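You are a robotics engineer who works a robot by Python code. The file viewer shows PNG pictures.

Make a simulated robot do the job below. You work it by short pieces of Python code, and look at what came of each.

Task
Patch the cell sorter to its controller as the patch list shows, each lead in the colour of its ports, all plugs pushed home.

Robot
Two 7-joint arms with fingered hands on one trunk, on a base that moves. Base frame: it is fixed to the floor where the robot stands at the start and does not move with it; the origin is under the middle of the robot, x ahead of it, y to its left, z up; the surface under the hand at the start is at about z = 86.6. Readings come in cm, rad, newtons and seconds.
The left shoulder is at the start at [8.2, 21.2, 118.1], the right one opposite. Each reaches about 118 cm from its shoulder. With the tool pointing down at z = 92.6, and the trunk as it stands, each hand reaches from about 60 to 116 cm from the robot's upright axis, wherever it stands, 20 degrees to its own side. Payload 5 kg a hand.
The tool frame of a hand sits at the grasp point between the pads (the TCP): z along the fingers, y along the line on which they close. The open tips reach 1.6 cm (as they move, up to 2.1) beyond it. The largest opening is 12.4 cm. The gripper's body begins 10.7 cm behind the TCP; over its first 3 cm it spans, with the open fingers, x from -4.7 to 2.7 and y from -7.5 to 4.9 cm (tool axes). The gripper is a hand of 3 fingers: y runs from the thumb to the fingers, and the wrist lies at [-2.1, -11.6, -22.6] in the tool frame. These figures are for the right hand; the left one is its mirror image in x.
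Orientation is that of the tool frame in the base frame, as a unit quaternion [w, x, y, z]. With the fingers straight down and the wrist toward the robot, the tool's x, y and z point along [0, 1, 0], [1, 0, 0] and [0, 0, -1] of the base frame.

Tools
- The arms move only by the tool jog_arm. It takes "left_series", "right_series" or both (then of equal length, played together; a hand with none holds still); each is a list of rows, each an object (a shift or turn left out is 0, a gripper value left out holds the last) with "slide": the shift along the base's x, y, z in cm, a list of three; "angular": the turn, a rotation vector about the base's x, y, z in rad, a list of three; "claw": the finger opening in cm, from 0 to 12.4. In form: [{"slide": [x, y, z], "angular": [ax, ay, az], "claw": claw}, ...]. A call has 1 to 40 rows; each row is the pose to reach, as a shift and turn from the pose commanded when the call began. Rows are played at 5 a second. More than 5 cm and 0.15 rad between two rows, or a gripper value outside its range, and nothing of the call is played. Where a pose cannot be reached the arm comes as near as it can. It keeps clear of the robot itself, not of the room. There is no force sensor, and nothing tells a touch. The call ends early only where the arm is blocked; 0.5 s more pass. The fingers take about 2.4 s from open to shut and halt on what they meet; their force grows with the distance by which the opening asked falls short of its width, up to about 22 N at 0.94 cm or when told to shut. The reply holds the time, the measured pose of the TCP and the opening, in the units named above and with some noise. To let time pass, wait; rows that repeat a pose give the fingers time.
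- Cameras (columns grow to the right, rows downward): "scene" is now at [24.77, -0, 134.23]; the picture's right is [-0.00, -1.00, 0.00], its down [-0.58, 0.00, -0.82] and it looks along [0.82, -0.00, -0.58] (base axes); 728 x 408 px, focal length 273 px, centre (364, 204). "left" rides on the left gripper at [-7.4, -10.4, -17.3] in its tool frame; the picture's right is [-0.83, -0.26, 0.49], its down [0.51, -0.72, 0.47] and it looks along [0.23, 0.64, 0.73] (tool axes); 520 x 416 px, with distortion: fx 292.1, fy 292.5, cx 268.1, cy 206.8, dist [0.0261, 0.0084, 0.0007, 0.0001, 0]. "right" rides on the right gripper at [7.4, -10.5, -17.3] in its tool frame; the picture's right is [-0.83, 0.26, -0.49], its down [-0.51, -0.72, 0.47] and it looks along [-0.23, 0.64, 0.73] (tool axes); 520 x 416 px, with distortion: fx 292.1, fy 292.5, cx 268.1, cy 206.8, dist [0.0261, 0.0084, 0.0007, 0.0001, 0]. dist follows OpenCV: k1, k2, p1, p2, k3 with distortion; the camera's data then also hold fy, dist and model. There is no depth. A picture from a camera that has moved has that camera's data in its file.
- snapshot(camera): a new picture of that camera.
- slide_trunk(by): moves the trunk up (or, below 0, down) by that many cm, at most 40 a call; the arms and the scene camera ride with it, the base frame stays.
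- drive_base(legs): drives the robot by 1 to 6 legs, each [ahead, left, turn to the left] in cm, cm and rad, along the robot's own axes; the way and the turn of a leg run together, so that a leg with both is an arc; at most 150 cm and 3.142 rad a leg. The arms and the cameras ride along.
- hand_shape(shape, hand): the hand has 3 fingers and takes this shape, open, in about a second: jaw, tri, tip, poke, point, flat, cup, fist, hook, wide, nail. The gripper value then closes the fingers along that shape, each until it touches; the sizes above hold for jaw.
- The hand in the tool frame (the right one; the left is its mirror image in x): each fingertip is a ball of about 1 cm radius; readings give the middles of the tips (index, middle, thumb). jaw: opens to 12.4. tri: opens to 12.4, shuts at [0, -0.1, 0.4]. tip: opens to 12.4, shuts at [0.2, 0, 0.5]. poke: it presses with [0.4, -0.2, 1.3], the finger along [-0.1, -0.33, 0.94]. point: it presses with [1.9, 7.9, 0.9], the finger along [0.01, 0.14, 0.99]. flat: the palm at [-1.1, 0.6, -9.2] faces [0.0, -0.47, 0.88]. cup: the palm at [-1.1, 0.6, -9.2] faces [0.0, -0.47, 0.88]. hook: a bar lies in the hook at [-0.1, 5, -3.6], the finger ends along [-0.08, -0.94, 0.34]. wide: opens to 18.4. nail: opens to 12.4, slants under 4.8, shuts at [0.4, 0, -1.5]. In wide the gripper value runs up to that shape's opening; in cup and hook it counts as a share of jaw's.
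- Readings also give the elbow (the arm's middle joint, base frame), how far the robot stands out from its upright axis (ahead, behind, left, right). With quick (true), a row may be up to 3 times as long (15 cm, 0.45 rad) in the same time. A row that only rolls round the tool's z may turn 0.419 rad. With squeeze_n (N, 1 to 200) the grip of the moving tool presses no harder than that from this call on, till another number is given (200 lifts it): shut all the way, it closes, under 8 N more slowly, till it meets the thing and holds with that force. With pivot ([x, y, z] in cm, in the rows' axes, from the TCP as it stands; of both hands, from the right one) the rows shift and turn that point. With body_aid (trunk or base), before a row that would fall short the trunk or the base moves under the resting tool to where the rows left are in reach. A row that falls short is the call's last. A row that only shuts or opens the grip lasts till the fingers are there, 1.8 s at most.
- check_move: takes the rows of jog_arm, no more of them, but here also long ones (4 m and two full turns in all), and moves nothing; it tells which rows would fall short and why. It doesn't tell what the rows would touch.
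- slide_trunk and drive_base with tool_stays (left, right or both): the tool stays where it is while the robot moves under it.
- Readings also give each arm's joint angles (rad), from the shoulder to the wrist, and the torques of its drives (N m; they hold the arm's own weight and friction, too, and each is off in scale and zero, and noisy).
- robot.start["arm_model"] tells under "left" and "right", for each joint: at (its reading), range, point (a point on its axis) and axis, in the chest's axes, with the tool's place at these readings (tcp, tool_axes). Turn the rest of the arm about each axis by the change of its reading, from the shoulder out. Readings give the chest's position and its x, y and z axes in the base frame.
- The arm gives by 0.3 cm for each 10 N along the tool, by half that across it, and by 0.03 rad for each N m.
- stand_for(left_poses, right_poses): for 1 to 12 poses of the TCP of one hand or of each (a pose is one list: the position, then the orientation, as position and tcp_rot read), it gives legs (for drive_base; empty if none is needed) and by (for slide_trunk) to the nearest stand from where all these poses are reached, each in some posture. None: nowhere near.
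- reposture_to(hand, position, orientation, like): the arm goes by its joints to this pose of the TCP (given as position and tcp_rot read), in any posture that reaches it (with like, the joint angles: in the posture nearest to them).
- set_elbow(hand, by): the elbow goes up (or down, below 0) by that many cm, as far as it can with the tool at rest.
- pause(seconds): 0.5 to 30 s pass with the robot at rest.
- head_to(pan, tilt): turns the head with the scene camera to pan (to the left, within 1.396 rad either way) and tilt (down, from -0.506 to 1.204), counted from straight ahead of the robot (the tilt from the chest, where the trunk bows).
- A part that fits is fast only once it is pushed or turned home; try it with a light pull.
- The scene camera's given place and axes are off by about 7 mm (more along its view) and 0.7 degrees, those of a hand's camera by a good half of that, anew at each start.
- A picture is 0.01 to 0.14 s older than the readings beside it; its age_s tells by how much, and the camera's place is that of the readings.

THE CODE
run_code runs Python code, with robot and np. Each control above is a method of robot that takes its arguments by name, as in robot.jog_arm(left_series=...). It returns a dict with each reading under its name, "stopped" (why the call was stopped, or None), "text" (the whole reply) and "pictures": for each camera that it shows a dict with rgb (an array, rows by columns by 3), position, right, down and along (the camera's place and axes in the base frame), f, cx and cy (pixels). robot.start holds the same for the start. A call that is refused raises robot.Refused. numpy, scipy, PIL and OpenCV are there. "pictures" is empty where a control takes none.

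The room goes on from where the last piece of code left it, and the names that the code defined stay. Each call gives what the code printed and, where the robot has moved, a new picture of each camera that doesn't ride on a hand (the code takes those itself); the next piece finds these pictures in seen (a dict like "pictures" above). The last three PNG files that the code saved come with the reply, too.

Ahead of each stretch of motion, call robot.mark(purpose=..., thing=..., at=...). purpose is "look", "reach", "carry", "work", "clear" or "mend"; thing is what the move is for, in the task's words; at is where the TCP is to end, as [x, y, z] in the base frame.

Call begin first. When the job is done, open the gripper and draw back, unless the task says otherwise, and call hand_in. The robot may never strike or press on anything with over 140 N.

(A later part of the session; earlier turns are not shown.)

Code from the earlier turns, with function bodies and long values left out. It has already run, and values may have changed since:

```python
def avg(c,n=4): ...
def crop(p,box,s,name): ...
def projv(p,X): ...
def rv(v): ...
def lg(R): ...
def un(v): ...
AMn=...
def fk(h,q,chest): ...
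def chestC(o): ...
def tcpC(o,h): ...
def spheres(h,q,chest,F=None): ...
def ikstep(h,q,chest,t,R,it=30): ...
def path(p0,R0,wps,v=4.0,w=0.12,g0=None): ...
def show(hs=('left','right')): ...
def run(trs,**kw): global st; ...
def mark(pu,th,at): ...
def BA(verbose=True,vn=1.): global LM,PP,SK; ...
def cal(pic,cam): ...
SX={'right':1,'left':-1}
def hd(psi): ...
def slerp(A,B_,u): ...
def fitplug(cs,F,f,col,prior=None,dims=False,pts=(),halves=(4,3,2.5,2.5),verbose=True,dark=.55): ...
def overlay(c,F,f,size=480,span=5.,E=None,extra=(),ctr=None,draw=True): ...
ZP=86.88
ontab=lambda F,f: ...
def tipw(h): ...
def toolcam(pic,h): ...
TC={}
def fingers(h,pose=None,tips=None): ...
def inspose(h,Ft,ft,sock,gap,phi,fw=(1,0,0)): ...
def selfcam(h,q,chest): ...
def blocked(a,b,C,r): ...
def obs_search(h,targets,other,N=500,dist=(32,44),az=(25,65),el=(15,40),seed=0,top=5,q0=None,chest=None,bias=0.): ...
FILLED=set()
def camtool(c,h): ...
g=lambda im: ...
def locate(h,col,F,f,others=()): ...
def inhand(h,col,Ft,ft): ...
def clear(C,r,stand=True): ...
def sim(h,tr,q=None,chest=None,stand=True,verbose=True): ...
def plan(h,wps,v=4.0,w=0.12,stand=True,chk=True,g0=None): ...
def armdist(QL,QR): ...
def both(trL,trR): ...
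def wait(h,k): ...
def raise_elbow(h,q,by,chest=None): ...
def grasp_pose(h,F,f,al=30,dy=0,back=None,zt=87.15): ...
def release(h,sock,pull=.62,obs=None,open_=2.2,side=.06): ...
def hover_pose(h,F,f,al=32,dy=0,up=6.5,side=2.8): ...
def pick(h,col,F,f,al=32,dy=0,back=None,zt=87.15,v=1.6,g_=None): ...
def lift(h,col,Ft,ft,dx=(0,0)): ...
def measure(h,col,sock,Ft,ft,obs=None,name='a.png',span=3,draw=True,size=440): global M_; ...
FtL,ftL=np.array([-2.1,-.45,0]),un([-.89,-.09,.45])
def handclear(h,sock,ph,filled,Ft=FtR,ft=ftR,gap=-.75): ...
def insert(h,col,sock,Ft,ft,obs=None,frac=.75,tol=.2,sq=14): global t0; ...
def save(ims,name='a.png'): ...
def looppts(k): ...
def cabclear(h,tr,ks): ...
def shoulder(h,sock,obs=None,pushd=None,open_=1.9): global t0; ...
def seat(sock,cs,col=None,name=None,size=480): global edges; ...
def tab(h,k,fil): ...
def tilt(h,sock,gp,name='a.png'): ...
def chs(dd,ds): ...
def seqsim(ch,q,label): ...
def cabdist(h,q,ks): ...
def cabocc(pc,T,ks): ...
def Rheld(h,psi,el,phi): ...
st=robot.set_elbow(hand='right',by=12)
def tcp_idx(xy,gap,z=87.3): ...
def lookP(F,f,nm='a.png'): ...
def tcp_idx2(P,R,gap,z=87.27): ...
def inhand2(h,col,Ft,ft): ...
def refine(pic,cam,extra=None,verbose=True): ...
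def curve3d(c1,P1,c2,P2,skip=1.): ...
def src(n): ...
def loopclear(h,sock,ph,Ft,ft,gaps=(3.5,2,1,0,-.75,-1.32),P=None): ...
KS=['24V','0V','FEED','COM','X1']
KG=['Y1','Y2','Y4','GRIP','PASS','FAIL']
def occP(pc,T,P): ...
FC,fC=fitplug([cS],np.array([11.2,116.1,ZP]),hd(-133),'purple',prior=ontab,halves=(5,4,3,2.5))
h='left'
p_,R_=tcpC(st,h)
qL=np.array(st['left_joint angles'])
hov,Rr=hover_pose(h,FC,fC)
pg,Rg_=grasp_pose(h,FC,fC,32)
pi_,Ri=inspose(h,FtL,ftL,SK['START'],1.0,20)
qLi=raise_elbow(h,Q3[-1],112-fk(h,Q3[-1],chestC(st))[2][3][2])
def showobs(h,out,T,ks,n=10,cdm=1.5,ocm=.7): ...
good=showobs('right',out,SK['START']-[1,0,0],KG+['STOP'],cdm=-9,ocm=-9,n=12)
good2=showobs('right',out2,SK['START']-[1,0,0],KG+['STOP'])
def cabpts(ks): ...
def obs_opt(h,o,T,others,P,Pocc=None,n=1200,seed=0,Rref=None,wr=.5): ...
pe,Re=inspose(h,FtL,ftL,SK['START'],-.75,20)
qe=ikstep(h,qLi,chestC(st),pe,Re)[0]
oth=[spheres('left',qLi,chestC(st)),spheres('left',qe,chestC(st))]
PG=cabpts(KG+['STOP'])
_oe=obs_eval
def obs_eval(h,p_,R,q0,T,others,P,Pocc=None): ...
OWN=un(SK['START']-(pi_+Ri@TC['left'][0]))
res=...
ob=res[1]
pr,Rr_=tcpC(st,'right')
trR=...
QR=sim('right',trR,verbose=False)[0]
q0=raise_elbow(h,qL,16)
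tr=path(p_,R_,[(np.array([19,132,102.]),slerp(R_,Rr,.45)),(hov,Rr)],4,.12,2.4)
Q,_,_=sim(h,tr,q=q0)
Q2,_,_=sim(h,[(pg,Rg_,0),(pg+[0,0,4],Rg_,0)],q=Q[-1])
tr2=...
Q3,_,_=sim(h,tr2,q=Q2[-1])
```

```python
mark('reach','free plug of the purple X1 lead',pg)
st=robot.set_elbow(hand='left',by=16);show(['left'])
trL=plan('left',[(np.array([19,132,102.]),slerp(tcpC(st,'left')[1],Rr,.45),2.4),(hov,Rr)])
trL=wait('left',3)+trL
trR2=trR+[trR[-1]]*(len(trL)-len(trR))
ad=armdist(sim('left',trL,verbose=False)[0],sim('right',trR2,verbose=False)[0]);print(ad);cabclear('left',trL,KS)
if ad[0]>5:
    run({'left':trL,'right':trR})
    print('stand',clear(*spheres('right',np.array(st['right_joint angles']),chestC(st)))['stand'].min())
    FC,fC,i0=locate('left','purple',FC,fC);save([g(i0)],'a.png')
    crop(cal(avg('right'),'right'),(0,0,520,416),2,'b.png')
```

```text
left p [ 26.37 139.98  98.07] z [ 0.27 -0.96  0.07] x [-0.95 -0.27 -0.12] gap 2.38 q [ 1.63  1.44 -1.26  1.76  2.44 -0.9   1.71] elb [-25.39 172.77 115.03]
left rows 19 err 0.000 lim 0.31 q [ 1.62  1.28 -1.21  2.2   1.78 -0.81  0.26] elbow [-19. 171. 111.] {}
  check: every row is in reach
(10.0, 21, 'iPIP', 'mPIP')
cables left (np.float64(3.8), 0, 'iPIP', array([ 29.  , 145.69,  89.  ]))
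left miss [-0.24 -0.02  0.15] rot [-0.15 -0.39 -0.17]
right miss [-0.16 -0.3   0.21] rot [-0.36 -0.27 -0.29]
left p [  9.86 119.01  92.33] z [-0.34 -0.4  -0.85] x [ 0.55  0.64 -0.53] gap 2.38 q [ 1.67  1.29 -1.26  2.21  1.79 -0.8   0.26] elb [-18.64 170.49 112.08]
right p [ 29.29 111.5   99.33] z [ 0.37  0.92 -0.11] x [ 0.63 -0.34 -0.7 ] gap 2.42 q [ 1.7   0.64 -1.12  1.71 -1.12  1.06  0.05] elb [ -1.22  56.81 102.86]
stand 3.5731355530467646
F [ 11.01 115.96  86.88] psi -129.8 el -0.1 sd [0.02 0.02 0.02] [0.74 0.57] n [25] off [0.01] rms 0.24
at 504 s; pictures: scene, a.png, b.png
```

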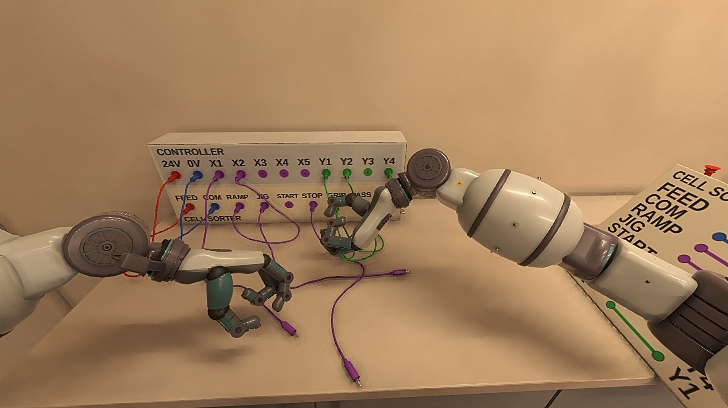

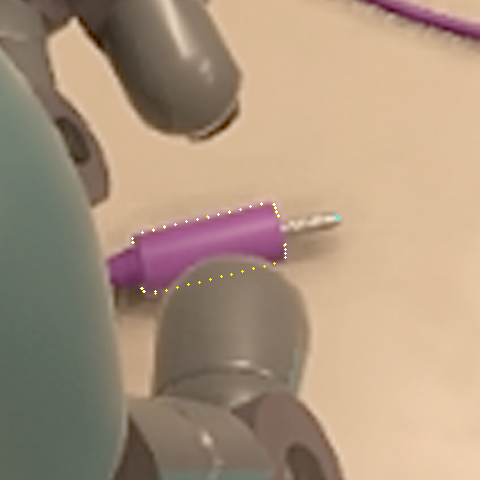

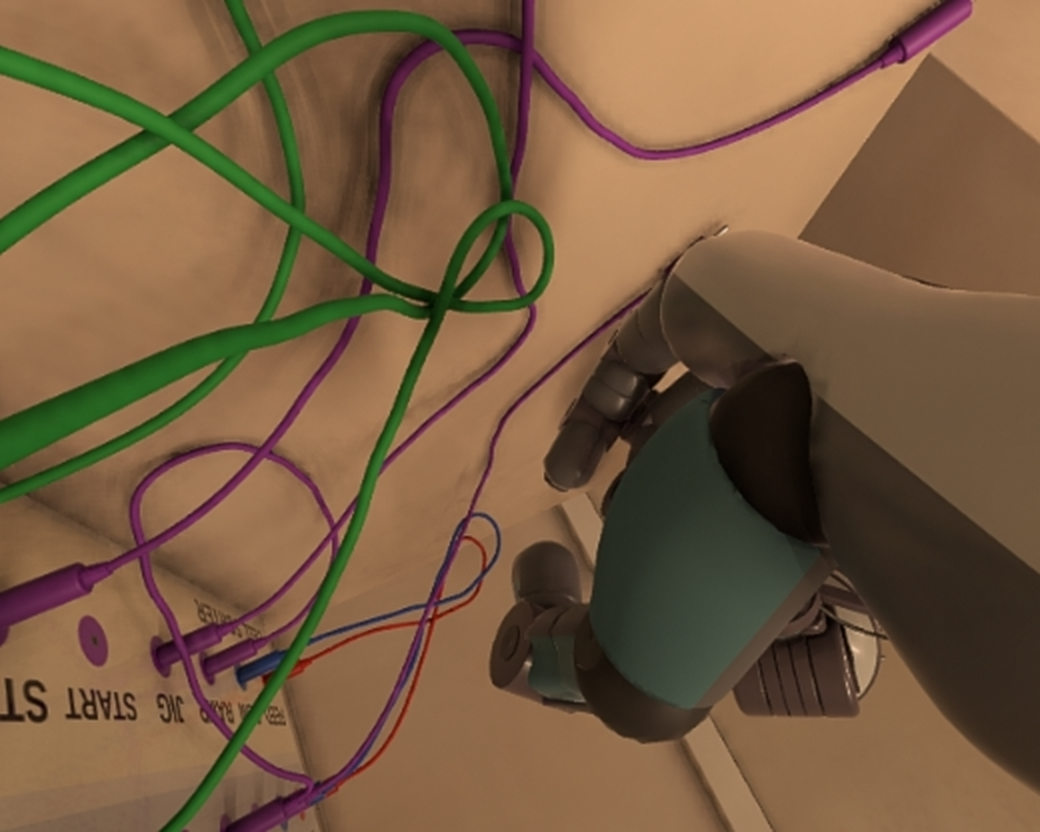

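```python
h='left'
Ft,ft,i1=pick(h,'purple',FC,fC)
mark('carry','purple plug to START',SK['START']-[4,0,0])
Ft,ft,i2=lift(h,'purple',Ft,ft)
save([g(i1),g(i2)],'a.png')
print(handclear(h,'START',20,FILLED,Ft,ft),loopclear(h,'START',20,Ft,ft))
pi_,Ri=inspose(h,Ft,ft,SK['START'],1.0,20);p_,R_=tcpC(st,h)
tr2=plan(h,[(np.array([18,124,101.]),slerp(R_,Ri,.35)),(np.array([33,127,100.]),slerp(R_,Ri,.85)),(pi_-[3.5,-.3,-.6],Ri),(pi_,Ri)],v=3.6)
both(tr2,wait('right',len(tr2)));cabclear(h,tr2,KS);cabclear(h,tr2,['JIG','STOP'])
```

```text
left rows 3 err 0.000 lim 0.38 q [ 1.61  1.2  -1.31  2.13  1.7  -0.72  0.26] elbow [-16. 169. 109.] {'table': (0.6, 2, 'tIP')}
moved [ 2.52 -1.88 -6.72] asked [ 2.45 -1.96 -6.7 ] rot [0.02 0.4  0.74] gap 2.42  
tips off [ 0.1 -0.   0. ] [[-0.57, 2.31, -1.44], [1.37, -0.45, -5.67], [-0.31, -2.34, -1.67]]
gap 0.61 [[-0.58, 1.09, -1.37], [1.27, -0.5, -6.42], [-0.28, -1.66, -1.71]] None
F [ 10.82 116.19  86.88] psi -134.3 el -0.1 sd [0.01 0.02 0.02] [0.58 0.55] n [26] off [-0.08] rms 0.52 
in tool [-2.19 -0.5  -0.1 ] [-0.84 -0.08  0.53] back 2.29
moved [0.14 0.04 3.96] asked [0 0 4] rot [ 0.05 -0.17  0.04] gap 0.55  
in hand [-2.1  -0.53  0.07] [-0.82 -0.09  0.56] back 2.33 n 27 gap 0.55
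20: 0.9 iDIP / cable 1.2 mPIP 3.5:3.6 mPIP | 2.0:2.6 f0 | 1.0:1.7 f0 | 0.0:0.8 f0 | -0.8:0.1 f0 | -1.3:0.6 f0
left rows 23 err 0.000 lim 0.12 q [ 1.82  0.66 -1.27  1.67  0.77 -1.78  2.85] elbow [  3. 152. 107.] {'table': (5.0, 22, 'mPIP'), 'panel': (3.7, 22, 'tIP'), 'plugs': (1.1, 22, 'iDIP')}
  check: every row is in reach
arms (5.0, 22, 'w1', 'tIP')
cables left (np.float64(7.8), 18, 'iPIP', array([ 38.  , 139.99, 100.  ]))
cables left (np.float64(1.3), 21, 'iDIP', array([ 41.  , 129.89,  92.  ]))
at 508 s; pictures: scene, a.png
```

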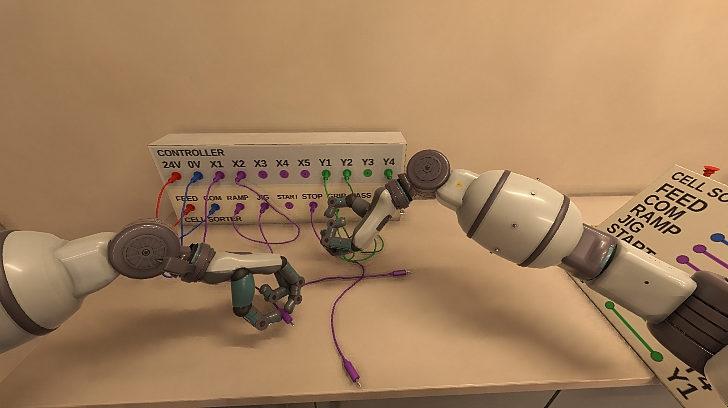

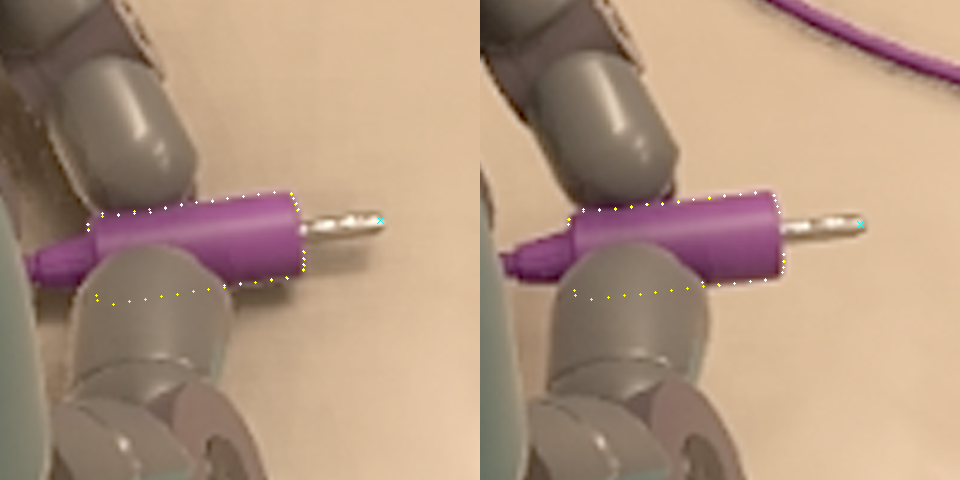

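```python
run({'left':tr2},squeeze_n=8)
Ft,ft,i2=inhand(h,'purple',Ft,ft)
Ft,ft=measure(h,'purple','START',Ft,ft)
crop(cal(avg('right'),'right'),(0,200,260,416),4,'b.png')
crop(cal(avg('left'),'left'),(130,100,460,380),3,'c.png')
```

```text
left miss [-0.03 -0.07  0.08] rot [ 0.08 -0.19  0.01]
left p [ 43.59 122.76  91.45] z [ 0.57 -0.24 -0.79] x [-0.82 -0.27 -0.51] gap 0.41 q [ 1.81  0.66 -1.27  1.67  0.77 -1.77  2.84] elb [  3.48 151.37 107.15]
in hand [-2.26 -0.53 -0.09] [-0.88 -0.1   0.46] back 2.34 n 24 gap 0.41
socks [7, 1] n [25, 17] pin [2, 4] TIP [-1.    0.12  0.19] (body only [-1.01  0.12  0.28] ) dir [2.58 4.28] in tool [-2.15 -0.38  0.17] [-0.87 -0.08  0.49] gap 0.41
at 514 s; pictures: scene, a.png, b.png, c.png
```

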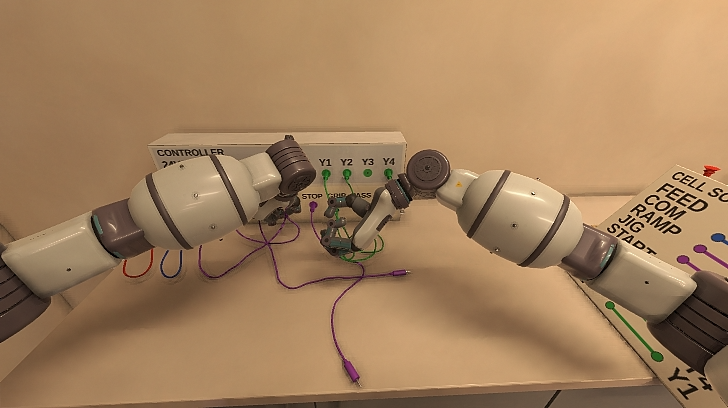

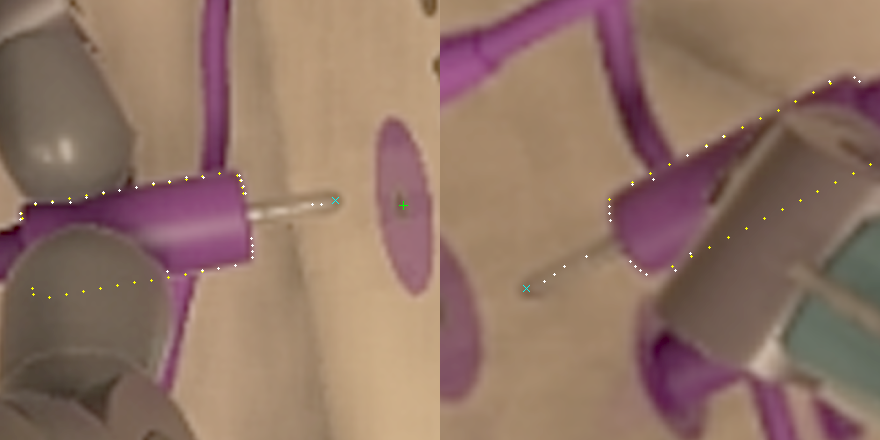

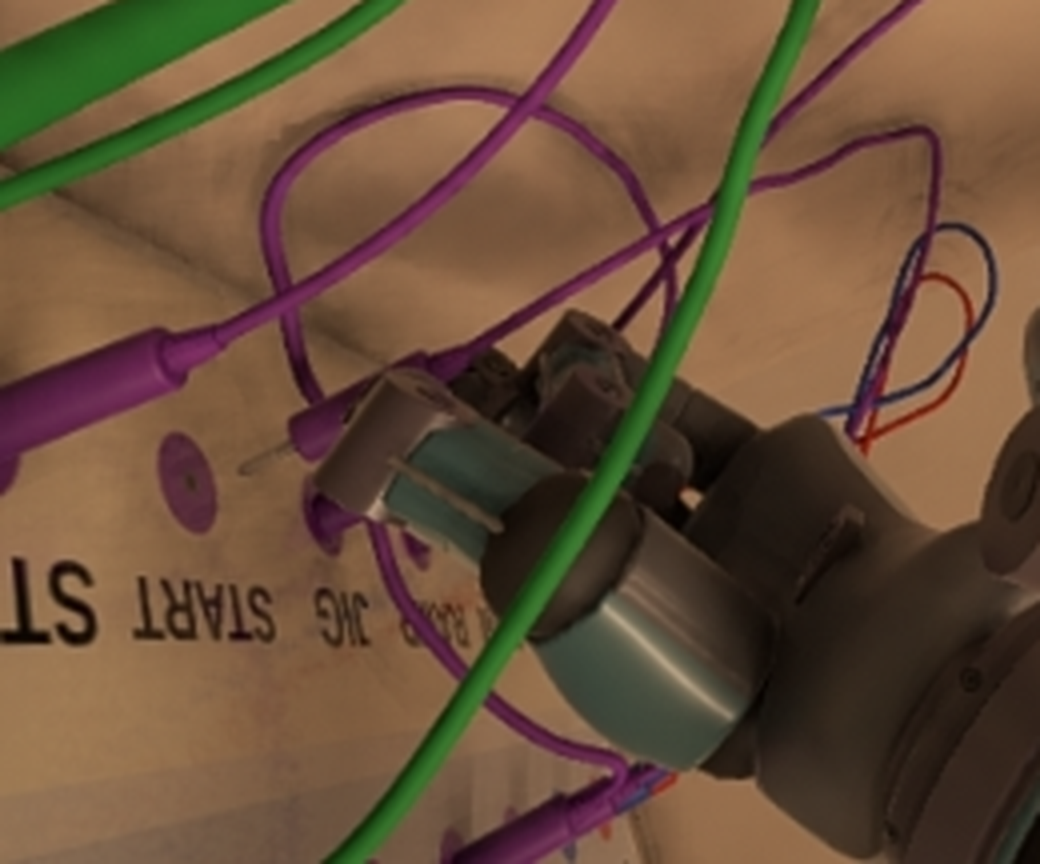

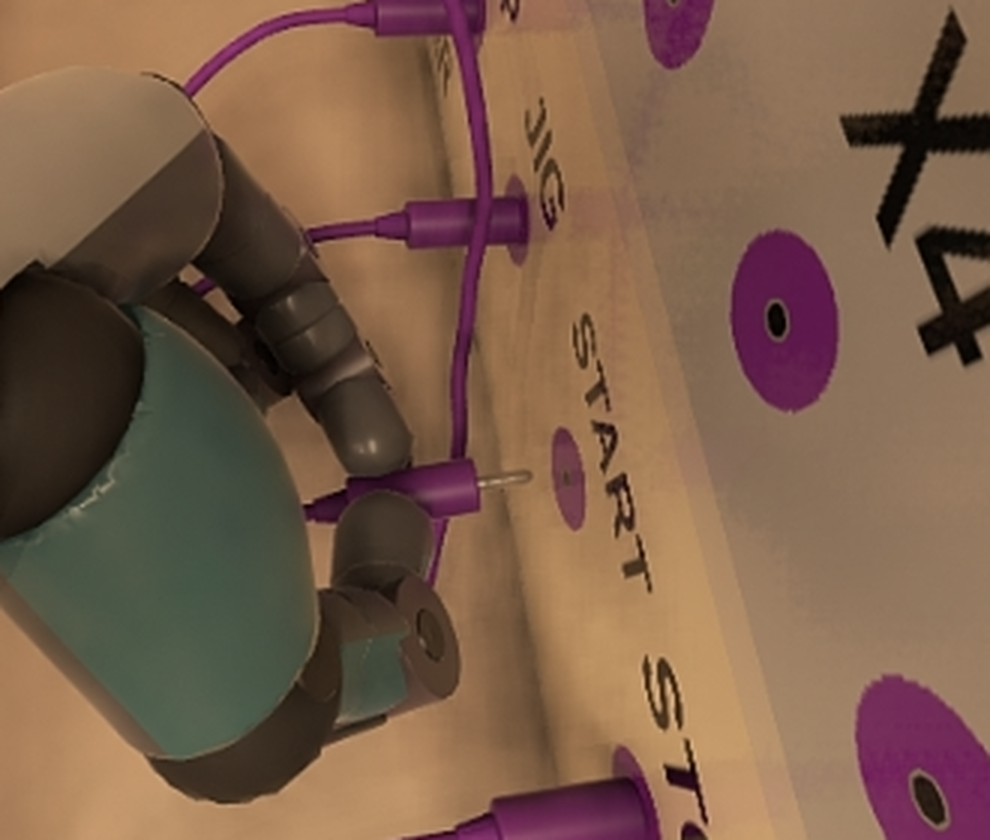

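```python
c=M_['cs'][1];print(c.get('ob'));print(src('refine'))
c0=cal(avg('right',3),'right');print(projv(c0,SK['START']),projv(c,SK['START']))
save([g(overlay(c,M_['Fw'],M_['fw'],span=3,extra=[SK['START']],ctr=SK['START']-[1,0,0],size=600))],'a.png')
```

```text
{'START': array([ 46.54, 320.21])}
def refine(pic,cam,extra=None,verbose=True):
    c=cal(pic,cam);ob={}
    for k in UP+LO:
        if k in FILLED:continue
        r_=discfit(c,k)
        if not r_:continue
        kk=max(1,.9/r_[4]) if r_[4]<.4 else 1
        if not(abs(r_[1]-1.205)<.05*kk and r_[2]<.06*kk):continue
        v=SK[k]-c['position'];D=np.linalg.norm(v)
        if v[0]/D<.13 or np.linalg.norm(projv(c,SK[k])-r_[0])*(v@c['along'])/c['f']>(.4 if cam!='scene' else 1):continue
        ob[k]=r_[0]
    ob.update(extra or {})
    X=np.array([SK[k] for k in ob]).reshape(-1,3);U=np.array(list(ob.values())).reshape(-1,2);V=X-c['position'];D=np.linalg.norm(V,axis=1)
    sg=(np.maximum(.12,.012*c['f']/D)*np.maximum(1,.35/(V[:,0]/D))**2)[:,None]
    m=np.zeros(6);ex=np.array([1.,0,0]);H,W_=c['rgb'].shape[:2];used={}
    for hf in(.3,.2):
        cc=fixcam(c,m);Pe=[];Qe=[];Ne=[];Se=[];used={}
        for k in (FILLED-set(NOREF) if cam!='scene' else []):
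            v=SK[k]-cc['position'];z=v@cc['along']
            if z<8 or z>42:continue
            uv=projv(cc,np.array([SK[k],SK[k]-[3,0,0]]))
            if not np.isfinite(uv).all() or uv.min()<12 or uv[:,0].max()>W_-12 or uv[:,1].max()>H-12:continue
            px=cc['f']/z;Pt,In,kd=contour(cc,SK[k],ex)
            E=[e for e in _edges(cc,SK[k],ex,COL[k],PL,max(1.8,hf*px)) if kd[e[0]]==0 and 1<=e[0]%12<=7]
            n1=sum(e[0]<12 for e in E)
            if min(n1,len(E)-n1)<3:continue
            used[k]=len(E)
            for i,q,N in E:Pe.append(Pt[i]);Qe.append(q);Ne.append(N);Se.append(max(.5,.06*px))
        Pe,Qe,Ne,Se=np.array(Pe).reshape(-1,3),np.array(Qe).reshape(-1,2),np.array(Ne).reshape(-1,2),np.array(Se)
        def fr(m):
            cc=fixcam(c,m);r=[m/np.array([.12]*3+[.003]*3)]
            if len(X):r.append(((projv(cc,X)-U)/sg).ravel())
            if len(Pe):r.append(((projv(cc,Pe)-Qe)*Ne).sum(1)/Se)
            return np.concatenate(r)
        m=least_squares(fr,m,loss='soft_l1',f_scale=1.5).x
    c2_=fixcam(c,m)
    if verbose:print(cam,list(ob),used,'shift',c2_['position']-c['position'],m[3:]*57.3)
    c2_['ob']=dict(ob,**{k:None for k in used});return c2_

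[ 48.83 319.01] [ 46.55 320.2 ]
at 514 s; pictures: a.png
```

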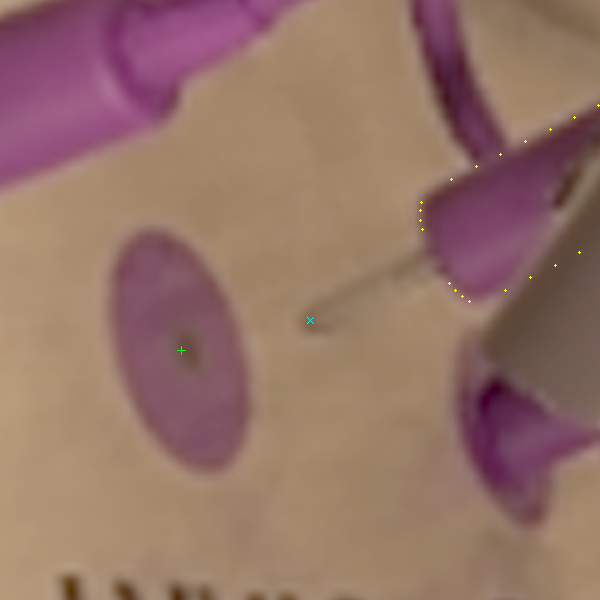

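```python
_refine=refine
FROZ={'right':('START',c['ob']['START'])}
def refine(pic,cam,extra=None,verbose=True):
    c_=_refine(pic,cam,extra,verbose)
    if cam in FROZ and FROZ[cam][0] not in c_['ob']: c_=_refine(pic,cam,{FROZ[cam][0]:FROZ[cam][1]},verbose)
    return c_
Ft,ft,ok=insert(h,'purple','START',Ft,ft);print(ok)
```

```text
moved [ 0.59 -0.    0.04] asked [ 0.55 -0.01 -0.01] rot [ 0.15  3.14 -1.79] gap 0.36  
socks [7, 1] n [21, 17] pin [5, 6] TIP [-0.4   0.1  -0.02] (body only [-0.4   0.12  0.03] ) dir [1.4  1.55] in tool [-2.19 -0.37  0.17] [-0.87 -0.07  0.48] gap 0.36
moved [1.29 0.1  0.02] asked [ 1.45 -0.08  0.02] rot [-0.03  0.    0.1 ] gap 0.34  
force [ 6.29  0.07 -0.29] j7 0.09
face [-0.63  0.01 -0.08] dir [-0.49  4.43] back 2.15 n [17, 13] gap 0.34
gap 1.92 [[-0.55, 2.07, -1.44], [1.3, -0.49, -5.68], [-0.34, -2.2, -1.62]] None
regrip shift [-1.49 -0.13 -0.19]
moved [-1.47 -0.1  -0.09] asked [-1.49 -0.13 -0.19] rot [0. 0. 0.] gap 1.48  
gap 0.44 [[-0.59, 1.1, -1.54], [1.18, -0.44, -6.42], [-0.31, -1.35, -1.78]] None
moved [0.88 0.   0.09] asked [1.43 0.1  0.  ] rot [0. 0. 0.] gap 0.44  
force [13.18  0.42  1.01] j7 -0.09
True
at 520 s; pictures: scene, a.png, b.png, c.png
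```

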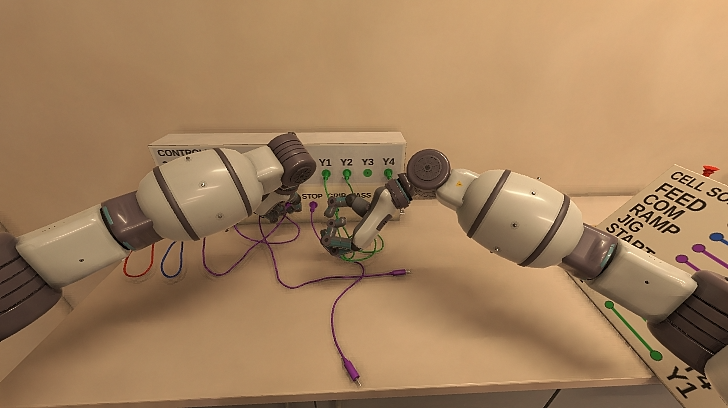

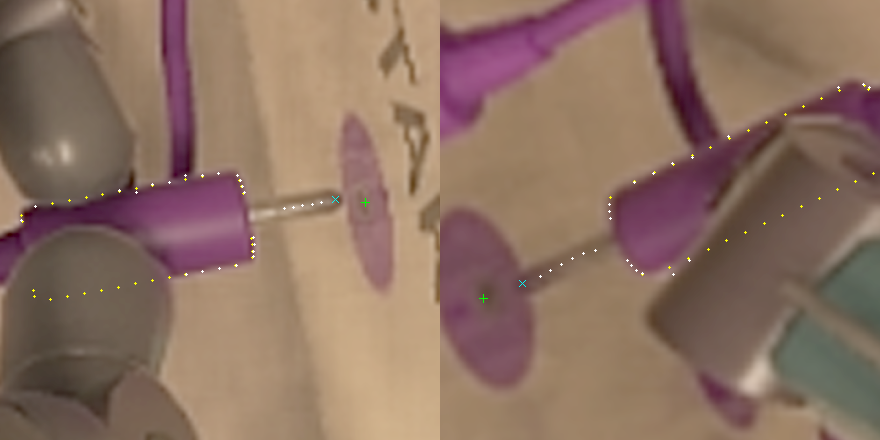

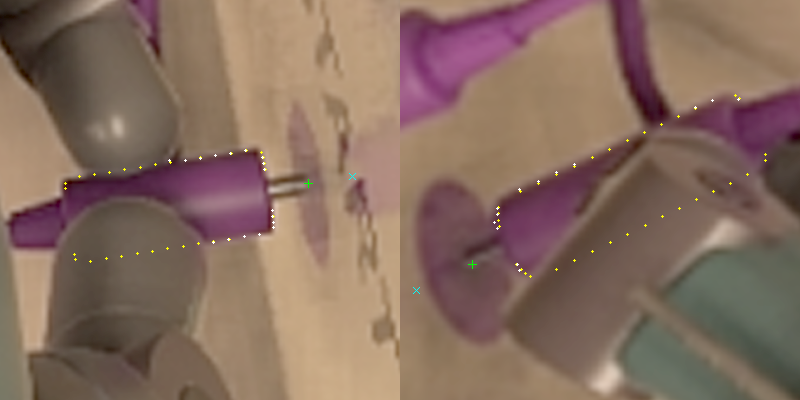

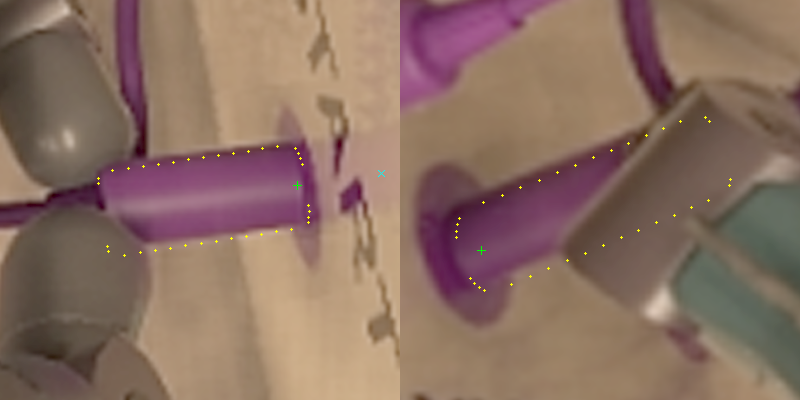

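```python
FROZ={}
save(release(h,'START',pull=.8,side=.06),'a.png')
cS=cal(avg('scene'),'scene');crop(cS,(180,160,460,400),4,'b.png')
```

```text
moved [-0.22 -0.01 -0.14] asked [-0.8  -0.06  0.  ] rot [ 0.06 -0.09  0.03] gap 0.31  
force [-0.92  0.18 -0.67] j7 -0.04
gap 2.23 [[-0.43, 2.16, -1.44], [1.16, -0.57, -5.81], [-0.26, -2.21, -1.57]] None
START gap 0.07 rear edge pts 4
at 523 s; pictures: scene, a.png, b.png
```

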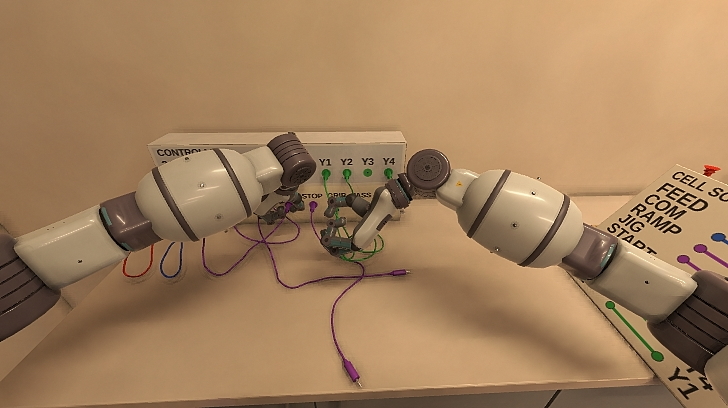

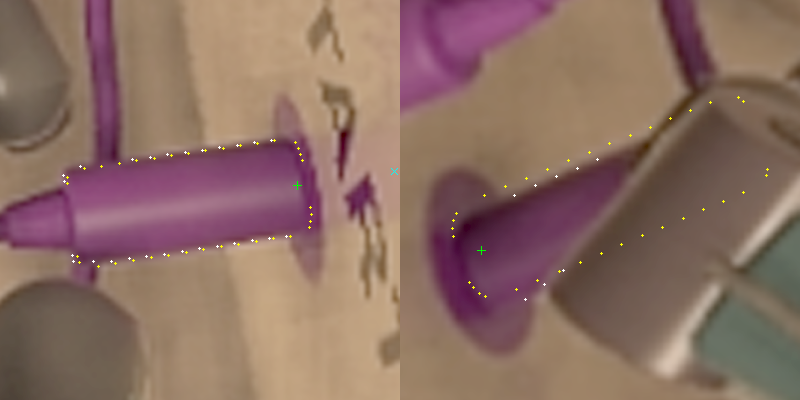

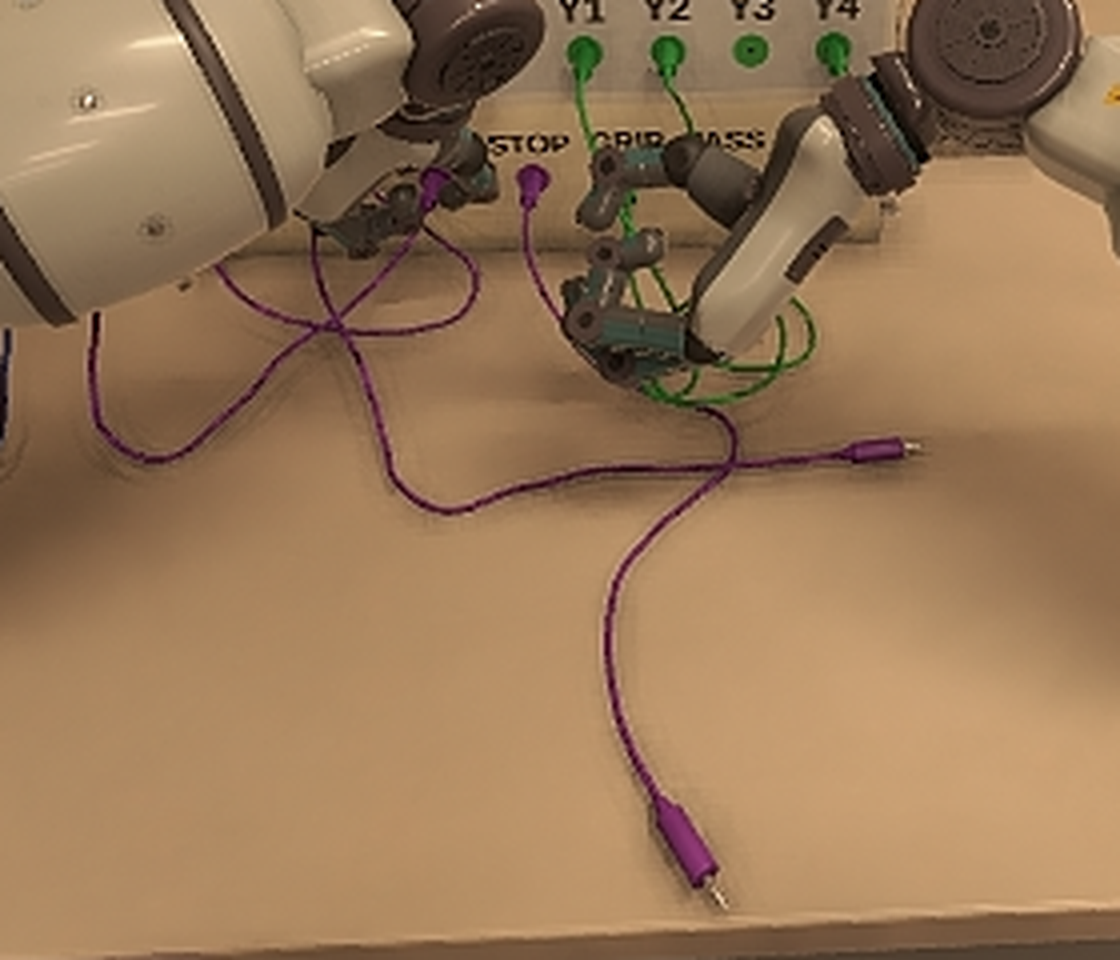

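```python
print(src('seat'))
cl=refine(avg('left',6),'left');cl['occ']=fingers('left',camtool(cl,'left'))
ims=[]
for k in('START','JIG','RAMP','STOP'):
    try: ims.append(seat(k,[cl],size=400)[0])
    except Exception as e: print(k,e)
save(ims,'a.png')
uv=projv(cl,SK['START']);print(uv)
crop(cl,(int(uv[0])-50,int(uv[1])-100,int(uv[0])+25,int(uv[1])+30),8,'b.png')
```

```text
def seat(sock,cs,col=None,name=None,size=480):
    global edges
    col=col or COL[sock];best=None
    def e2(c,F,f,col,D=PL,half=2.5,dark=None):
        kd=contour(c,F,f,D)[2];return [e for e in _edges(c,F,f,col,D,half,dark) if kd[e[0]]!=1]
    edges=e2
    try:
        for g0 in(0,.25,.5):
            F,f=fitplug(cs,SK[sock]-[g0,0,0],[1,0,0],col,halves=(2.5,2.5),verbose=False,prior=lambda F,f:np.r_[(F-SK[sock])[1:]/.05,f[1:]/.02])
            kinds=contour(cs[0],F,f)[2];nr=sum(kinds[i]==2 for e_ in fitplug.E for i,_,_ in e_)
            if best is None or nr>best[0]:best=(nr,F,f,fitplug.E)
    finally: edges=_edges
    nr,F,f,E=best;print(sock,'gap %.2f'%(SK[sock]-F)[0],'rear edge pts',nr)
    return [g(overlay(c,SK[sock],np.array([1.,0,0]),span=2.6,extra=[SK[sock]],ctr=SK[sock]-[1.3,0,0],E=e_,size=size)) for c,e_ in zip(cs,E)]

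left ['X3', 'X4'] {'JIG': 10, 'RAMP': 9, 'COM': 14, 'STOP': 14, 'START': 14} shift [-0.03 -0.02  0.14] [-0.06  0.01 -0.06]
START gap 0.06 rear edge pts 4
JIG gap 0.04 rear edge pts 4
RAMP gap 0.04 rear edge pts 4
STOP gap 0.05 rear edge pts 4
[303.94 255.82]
at 523 s; pictures: a.png, b.png
```

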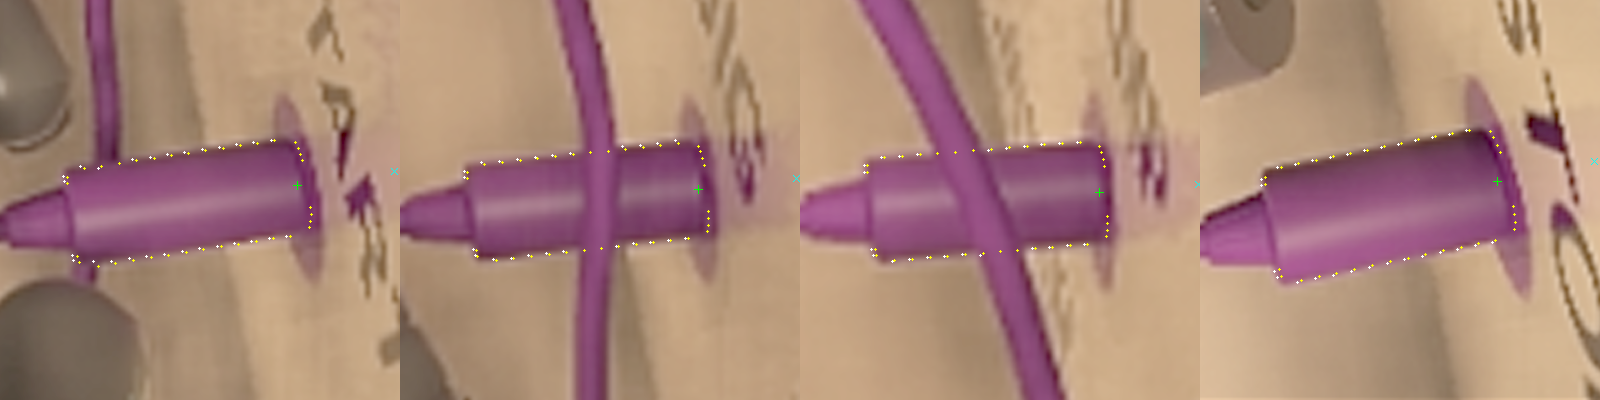

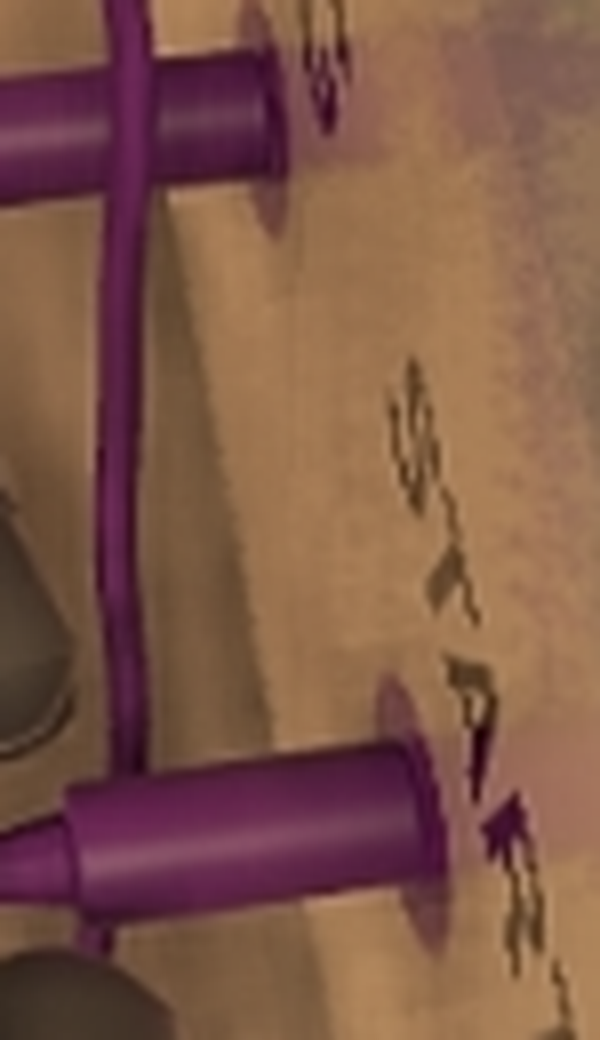

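```python
h='left';p_,R_=tcpC(st,h)
FD,fD=fitplug([cS],np.array([25.8,92.2,ZP]),hd(-83),'purple',prior=ontab,halves=(3,2.5))
hov,Rr=hover_pose(h,FD,fD);pg,Rg_=grasp_pose(h,FD,fD,32)
trL=plan(h,[(p_-4.5*R_[:,2],R_,2.4),(np.array([31,120,102.]),slerp(R_,Rr,.3)),(np.array([22,104,100.]),slerp(R_,Rr,.8)),(hov,Rr)]);Q=sim(h,trL,verbose=False)[0]
cabclear(h,trL,KG)
Q2,_,_=sim(h,[(pg,Rg_,0),(pg+[0,0,4],Rg_,0)],q=Q[-1])
for ph in(45,55):
    pi_,Ri=inspose(h,FtL,ftL,SK['X5'],1.0,ph);print(handclear(h,'X5',ph,FILLED,FtL,ftL))
    tr2=path(pg+[0,0,4],Rg_,[(np.array([22,101,101.]),slerp(Rg_,Ri,.3)),(np.array([31,116,104.]),slerp(Rg_,Ri,.88)),(pi_-[3.5,0,-.2],Ri),(pi_,Ri)],4,.12,0);Q3,_,_=sim(h,tr2,q=Q2[-1])
    print([ (int(fk(h,q,chestC(st))[2][3][2]),round(float(q[5]),2),round(float(q[6]),2)) for q in Q3[::3]])
pi_,Ri=inspose(h,FtL,ftL,SK['X5'],1.0,50);qLi=ikstep(h,Q3[-1],chestC(st),pi_,Ri)[0]
pe,Re=inspose(h,FtL,ftL,SK['X5'],-.75,50);qe=ikstep(h,qLi,chestC(st),pe,Re)[0]
oth=[spheres('left',qLi,chestC(st)),spheres('left',qe,chestC(st))]
OWN=un(SK['X5']-(pi_+Ri@TC['left'][0]));print(OWN)
T=SK['X5']-[.7,0,0]
out=obs_search('right',[T],oth[:1],N=2500,az=(25,70),el=(5,50),dist=(28,42),top=0,seed=1)
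good=showobs('right',out,T,KG,n=4,cdm=2,ocm=1)
res=[obs_opt('right',o,T,oth,PG,n=800) for o in good]
```

```text
F [25.93 92.29 86.88] psi -78.8 el 0.0 sd [0.06 0.04 0.02] [1.97 0.57] n [31] off [-0.12] rms 0.72 
left rows 15 err 0.000 lim 0.18 q [ 1.83  0.6  -1.45  2.14  0.59 -1.32  2.01] elbow [  5. 149. 107.] {'panel': (3.4, 0, 'tIP'), 'plugs': (1.2, 0, 'iDIP')}
  check: every row is in reach
cables left (np.float64(4.8), 14, 'iDIP', array([32.  , 94.37, 92.5 ]))
left rows 2 err 0.000 lim 0.44 q [ 1.81  0.61 -1.47  2.07  0.57 -1.25  1.98] elbow [  4. 149. 106.] {'table': (0.6, 0, 'tIP')}
45: 3.9 tIP / cable 4.6 tIP
left rows 16 err 0.000 lim 0.14 q [ 1.86  0.66 -1.06  1.61  1.16 -1.68  2.8 ] elbow [  4. 152. 110.] {'panel': (3.5, 15, 'tIP'), 'plugs': (4.2, 15, 'tIP')}
[(106, -1.3, 2.02), (109, -1.55, 2.29), (110, -1.66, 2.53), (110, -1.71, 2.72), (109, -1.73, 2.86), (109, -1.68, 2.8)]
55: 4.6 tIP / cable 5.3 tIP
left rows 17 err 0.000 lim 0.14 q [ 1.82  0.71 -1.02  1.62  1.27 -1.55  2.8 ] elbow [  2. 154. 109.] {'panel': (3.5, 16, 'tIP'), 'plugs': (4.9, 16, 'tIP')}
[(106, -1.29, 2.01), (109, -1.49, 2.26), (109, -1.57, 2.5), (109, -1.58, 2.67), (109, -1.59, 2.85), (108, -1.56, 2.83)]
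[ 0.21 -0.33 -0.92]
0 2.35 [ 32.15 111.64 108.78] [ 1.81  0.68 -1.14  1.85 -1.39  0.86  0.28] cd 9.1 oc 2.2 ol 13.3 {'az': 61.0, 'el': 20.0, 'D': 32.0, 'cl': 4.6, 'm': 0.66, 'sc': 8.1, 'ad': 6.1, 'vis': 2.9, 'ang': 0.31, 'uv': [[108.0, 254.0]]}
1 2.40 [ 32.58 111.67 109.5 ] [ 1.75  0.68 -1.1   1.85 -1.35  0.77  0.26] cd 9.1 oc 1.9 ol 13.3 {'az': 61.0, 'el': 16.0, 'D': 32.0, 'cl': 3.5, 'm': 0.66, 'sc': 8.4, 'ad': 5.7, 'vis': 3.1, 'ang': 0.34, 'uv': [[110.0, 240.0]]}
2 2.44 [ 32.71 113.92 104.89] [ 1.84  0.64 -1.24  1.87 -1.69  0.9   0.03] cd 4.4 oc 2.9 ol 13.3 {'az': 57.0, 'el': 26.0, 'D': 29.0, 'cl': 6.4, 'm': 0.65, 'sc': 9.2, 'ad': 5.1, 'vis': 2.3, 'ang': 0.72, 'uv': [[114.0, 227.0]]}
3 2.76 [ 30.86 112.88 100.88] [ 1.8   0.69 -1.31  1.98 -2.05  0.84 -0.09] cd 3.0 oc 2.9 ol 13.3 {'az': 48.0, 'el': 22.0, 'D': 31.0, 'cl': 3.9, 'm': 0.53, 'sc': 9.7, 'ad': 7.2, 'vis': 2.1, 'ang': 1.12, 'uv': [[101.0, 209.0]]}
190
1.72 [ 32.34 116.08 102.89] [ 1.82  0.54 -1.19  1.67 -1.25  1.05  0.2 ] elb [  3.  61. 107.] {'D': 25.0, 'side': 64.0, 'el': 16.0, 'cl': 7.7, 'm': 0.84, 'ad': 5.6, 'vis': 2.6, 'cd': 4.1, 'oc': 1.8, 'uv': [53.0, 357.0], 'base': 87.0}
1.74 [ 32.27 116.31 102.02] [ 1.83  0.55 -1.22  1.7  -1.29  1.    0.26] elb [  3.  60. 107.] {'D': 25.0, 'side': 62.0, 'el': 14.0, 'cl': 7.9, 'm': 0.82, 'ad': 5.6, 'vis': 2.7, 'cd': 3.8, 'oc': 1.6, 'uv': [57.0, 372.0], 'base': 88.0}
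1.92 [ 32.28 115.9  102.41] [ 1.83  0.58 -1.23  1.75 -1.46  0.98 -0.03] elb [  2.  59. 107.] {'D': 25.0, 'side': 63.0, 'el': 22.0, 'cl': 8.0, 'm': 0.76, 'ad': 5.6, 'vis': 2.2, 'cd': 3.6, 'oc': 2.5, 'uv': [53.0, 269.0], 'base': 80.0}
2.07 [ 30.52 117.99 103.11] [ 1.77  0.61 -1.25  1.83 -1.55  0.76 -0.3 ] elb [  1.  58. 105.] {'D': 25.0, 'side': 56.0, 'el': 21.0, 'cl': 5.9, 'm': 0.68, 'ad': 5.6, 'vis': 2.0, 'cd': 3.7, 'oc': 2.6, 'uv': [53.0, 163.0], 'base': 78.0}
at 523 s; pictures: scene
```

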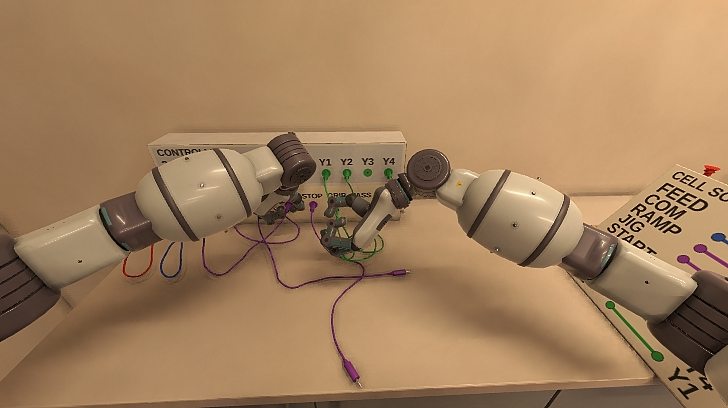

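```python
trL=path(p_,R_,[(p_-4.5*R_[:,2],R_,2.4),(np.array([29,122,101.]),slerp(R_,Rr,.3)),(np.array([19,106,97.]),slerp(R_,Rr,.85)),(hov,Rr)],4,.12,2.2);Q,_,_=sim(h,trL)
Q2,_,_=sim(h,[(pg,Rg_,0),(pg+[0,0,4],Rg_,0)],q=Q[-1])
tr2=path(pg+[0,0,4],Rg_,[(np.array([20,103,96.]),slerp(Rg_,Ri,.25)),(np.array([27,118,101.]),slerp(Rg_,Ri,.8)),(pi_-[4.5,-.3,0],Ri),(pi_,Ri)],4,.12,0);Q3,_,_=sim(h,tr2,q=Q2[-1])
SW=[spheres('left',q,chestC(st)) for q in list(Q[6:])+list(Q2)+list(Q3)]
SWC=np.vstack([s[0][8:] for s in SW]);SWr=np.concatenate([s[1][8:] for s in SW])
_oe2=obs_eval
def obs_eval(h,p_,R,q0,T,others,P,Pocc=None):
    c,q,i=_oe2(h,p_,R,q0,T,others,P,Pocc)
    if i is None or SWC is None:return c,q,i
    C,r=spheres(h,q,chestC(st));C=np.vstack([C,p_+R@[0,0,-2]]);r=np.r_[r,3.5]
    sw=(np.linalg.norm(C[:,None]-SWC[None],axis=2)-r[:,None]-SWr[None]).min();i['sw']=round(sw,1)
    return c+max(0,5.5-sw)*.8,q,i
PG2=cabpts(KG+['STOP','X5'])
res=[obs_opt('right',o,T,oth,PG2,Pocc=PG,n=800) for o in good[:3]]
```

```text
left rows 17 err 0.000 lim 0.12 q [ 1.82  0.6  -1.44  2.14  0.59 -1.33  2.  ] elbow [  5. 149. 107.] {'panel': (3.3, 0, 'tIP'), 'plugs': (1.2, 0, 'iDIP')}
left rows 2 err 0.000 lim 0.44 q [ 1.8   0.6  -1.46  2.07  0.57 -1.26  1.97] elbow [  4. 149. 106.] {'table': (0.6, 0, 'tIP')}
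left rows 16 err 0.000 lim 0.12 q [ 1.85  0.69 -1.07  1.61  1.23 -1.6   2.81] elbow [  3. 153. 110.] {'table': (5.5, 0, 'mDIP'), 'panel': (3.5, 15, 'tIP'), 'plugs': (4.5, 15, 'tIP')}
2.25 [ 33.04 111.43 115.27] [ 1.82  0.62 -1.02  1.68 -1.04  1.01  0.23] elb [  1.  57. 108.] {'D': 32.0, 'side': 70.0, 'el': 25.0, 'cl': 6.7, 'm': 0.83, 'ad': 5.6, 'vis': 2.2, 'cd': 12.6, 'oc': 2.6, 'uv': [63.0, 217.0], 'base': 79.0, 'sw': 5.6}
2.27 [ 33.39 111.39 115.34] [ 1.78  0.62 -1.    1.71 -1.08  0.95  0.14] elb [  0.  57. 107.] {'D': 32.0, 'side': 70.0, 'el': 24.0, 'cl': 5.8, 'm': 0.8, 'ad': 5.7, 'vis': 2.2, 'cd': 12.3, 'oc': 2.5, 'uv': [77.0, 192.0], 'base': 80.0, 'sw': 5.6}
2.95 [ 38.09 105.17 107.85] [ 1.96  0.72 -1.29  1.83 -1.81  1.   -0.19] elb [ -1.  54. 113.] {'D': 36.0, 'side': 70.0, 'el': 34.0, 'cl': 5.7, 'm': 0.69, 'ad': 8.7, 'vis': 1.5, 'cd': 4.1, 'oc': 3.5, 'uv': [201.0, 278.0], 'base': 70.0, 'sw': 5.5}
at 523 s; pictures: none, as the robot has not moved
```

```python
ob=res[0]
trR=plan('right',[(ob[1],ob[2])],v=3.5)
trL=plan(h,[(p_-4.5*R_[:,2],R_,2.4),(np.array([29,123,101.]),slerp(R_,Rr,.3)),(np.array([19,106,97.]),slerp(R_,Rr,.85)),(hov,Rr)],v=3.6)
trL=wait('left',1)+trL
trR2=trR+[trR[-1]]*(len(trL)-len(trR))
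ad=armdist(sim('left',trL,verbose=False)[0],sim('right',trR2,verbose=False)[0]);print(ad);cabclear('left',trL,KG);cabclear('right',trR,KG)
if ad[0]>4.5:
    mark('reach','free plug of the purple JIG lead',pg)
    run({'left':trL,'right':trR})
    FD,fD,i0=locate('left','purple',FD,fD);save([g(i0)],'a.png')
    crop(cal(avg('right'),'right'),(0,0,520,416),2,'b.png');crop(cal(avg('left'),'left'),(0,0,520,416),2,'c.png')
```

```text
right rows 5 err 0.000 lim 0.80 q [ 1.82  0.62 -1.02  1.68 -1.04  1.01  0.23] elbow [  1.  57. 108.] {'stand': (4.1, 0, 'elb')}
  check: every row is in reach
left rows 17 err 0.000 lim 0.12 q [ 1.82  0.6  -1.44  2.14  0.59 -1.33  2.  ] elbow [  5. 149. 107.] {'panel': (3.3, 0, 'tIP'), 'plugs': (1.2, 0, 'iDIP')}
  check: every row is in reach
(3.2, 0, 'w1', 'tIP')
cables left (np.float64(4.8), 17, 'iDIP', array([32.  , 94.37, 92.5 ]))
cables right (np.float64(6.2), 0, 'cam', array([ 38.  ,  94.37, 100.  ]))
at 523 s; pictures: scene
```

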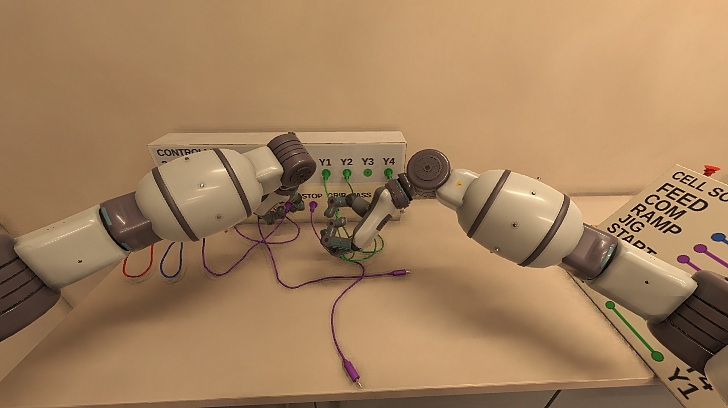

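```python
pr,Rr_=tcpC(st,'right')
trR=plan('right',[(np.array([30.5,106,106.]),slerp(Rr_,ob[2],.4)),(np.array([32.5,107,113.]),slerp(Rr_,ob[2],.8)),(ob[1],ob[2])],v=2.4)
trL=plan(h,[(p_-4.5*R_[:,2],R_,2.4),(np.array([29,124,101.]),slerp(R_,Rr,.3)),(np.array([19,106,97.]),slerp(R_,Rr,.85)),(hov,Rr)],v=3.6)
trR2=trR+[trR[-1]]*(len(trL)-len(trR))
QL=sim('left',trL,verbose=False)[0];QR=sim('right',trR2,verbose=False)[0]
print([armdist([a],[b])[0] for a,b in zip(QL,QR)]);print(armdist([np.array(st['left_joint angles'])],[np.array(st['right_joint angles'])]));cabclear('right',trR,KG)
```

```text
right rows 10 err 0.000 lim 0.79 q [ 1.82  0.62 -1.03  1.68 -1.04  1.01  0.23] elbow [  1.  57. 108.] {'stand': (1.8, 3, 'elb')}
  check: every row is in reach
left rows 17 err 0.000 lim 0.12 q [ 1.82  0.6  -1.44  2.14  0.59 -1.33  2.  ] elbow [  5. 149. 106.] {'panel': (3.3, 0, 'tIP'), 'plugs': (1.2, 0, 'iDIP')}
  check: every row is in reach
[6.7, 9.4, 12.6, 15.1, 14.0, 13.9, 14.1, 13.4, 12.7, 11.0, 9.0, 7.5, 6.4, 6.4, 6.2, 7.1, 7.4]
(5.0, 0, 'w1', 'tIP')
cables right (np.float64(5.5), 0, 'cam', array([ 38.  ,  94.37, 100.  ]))
at 523 s; pictures: scene
```

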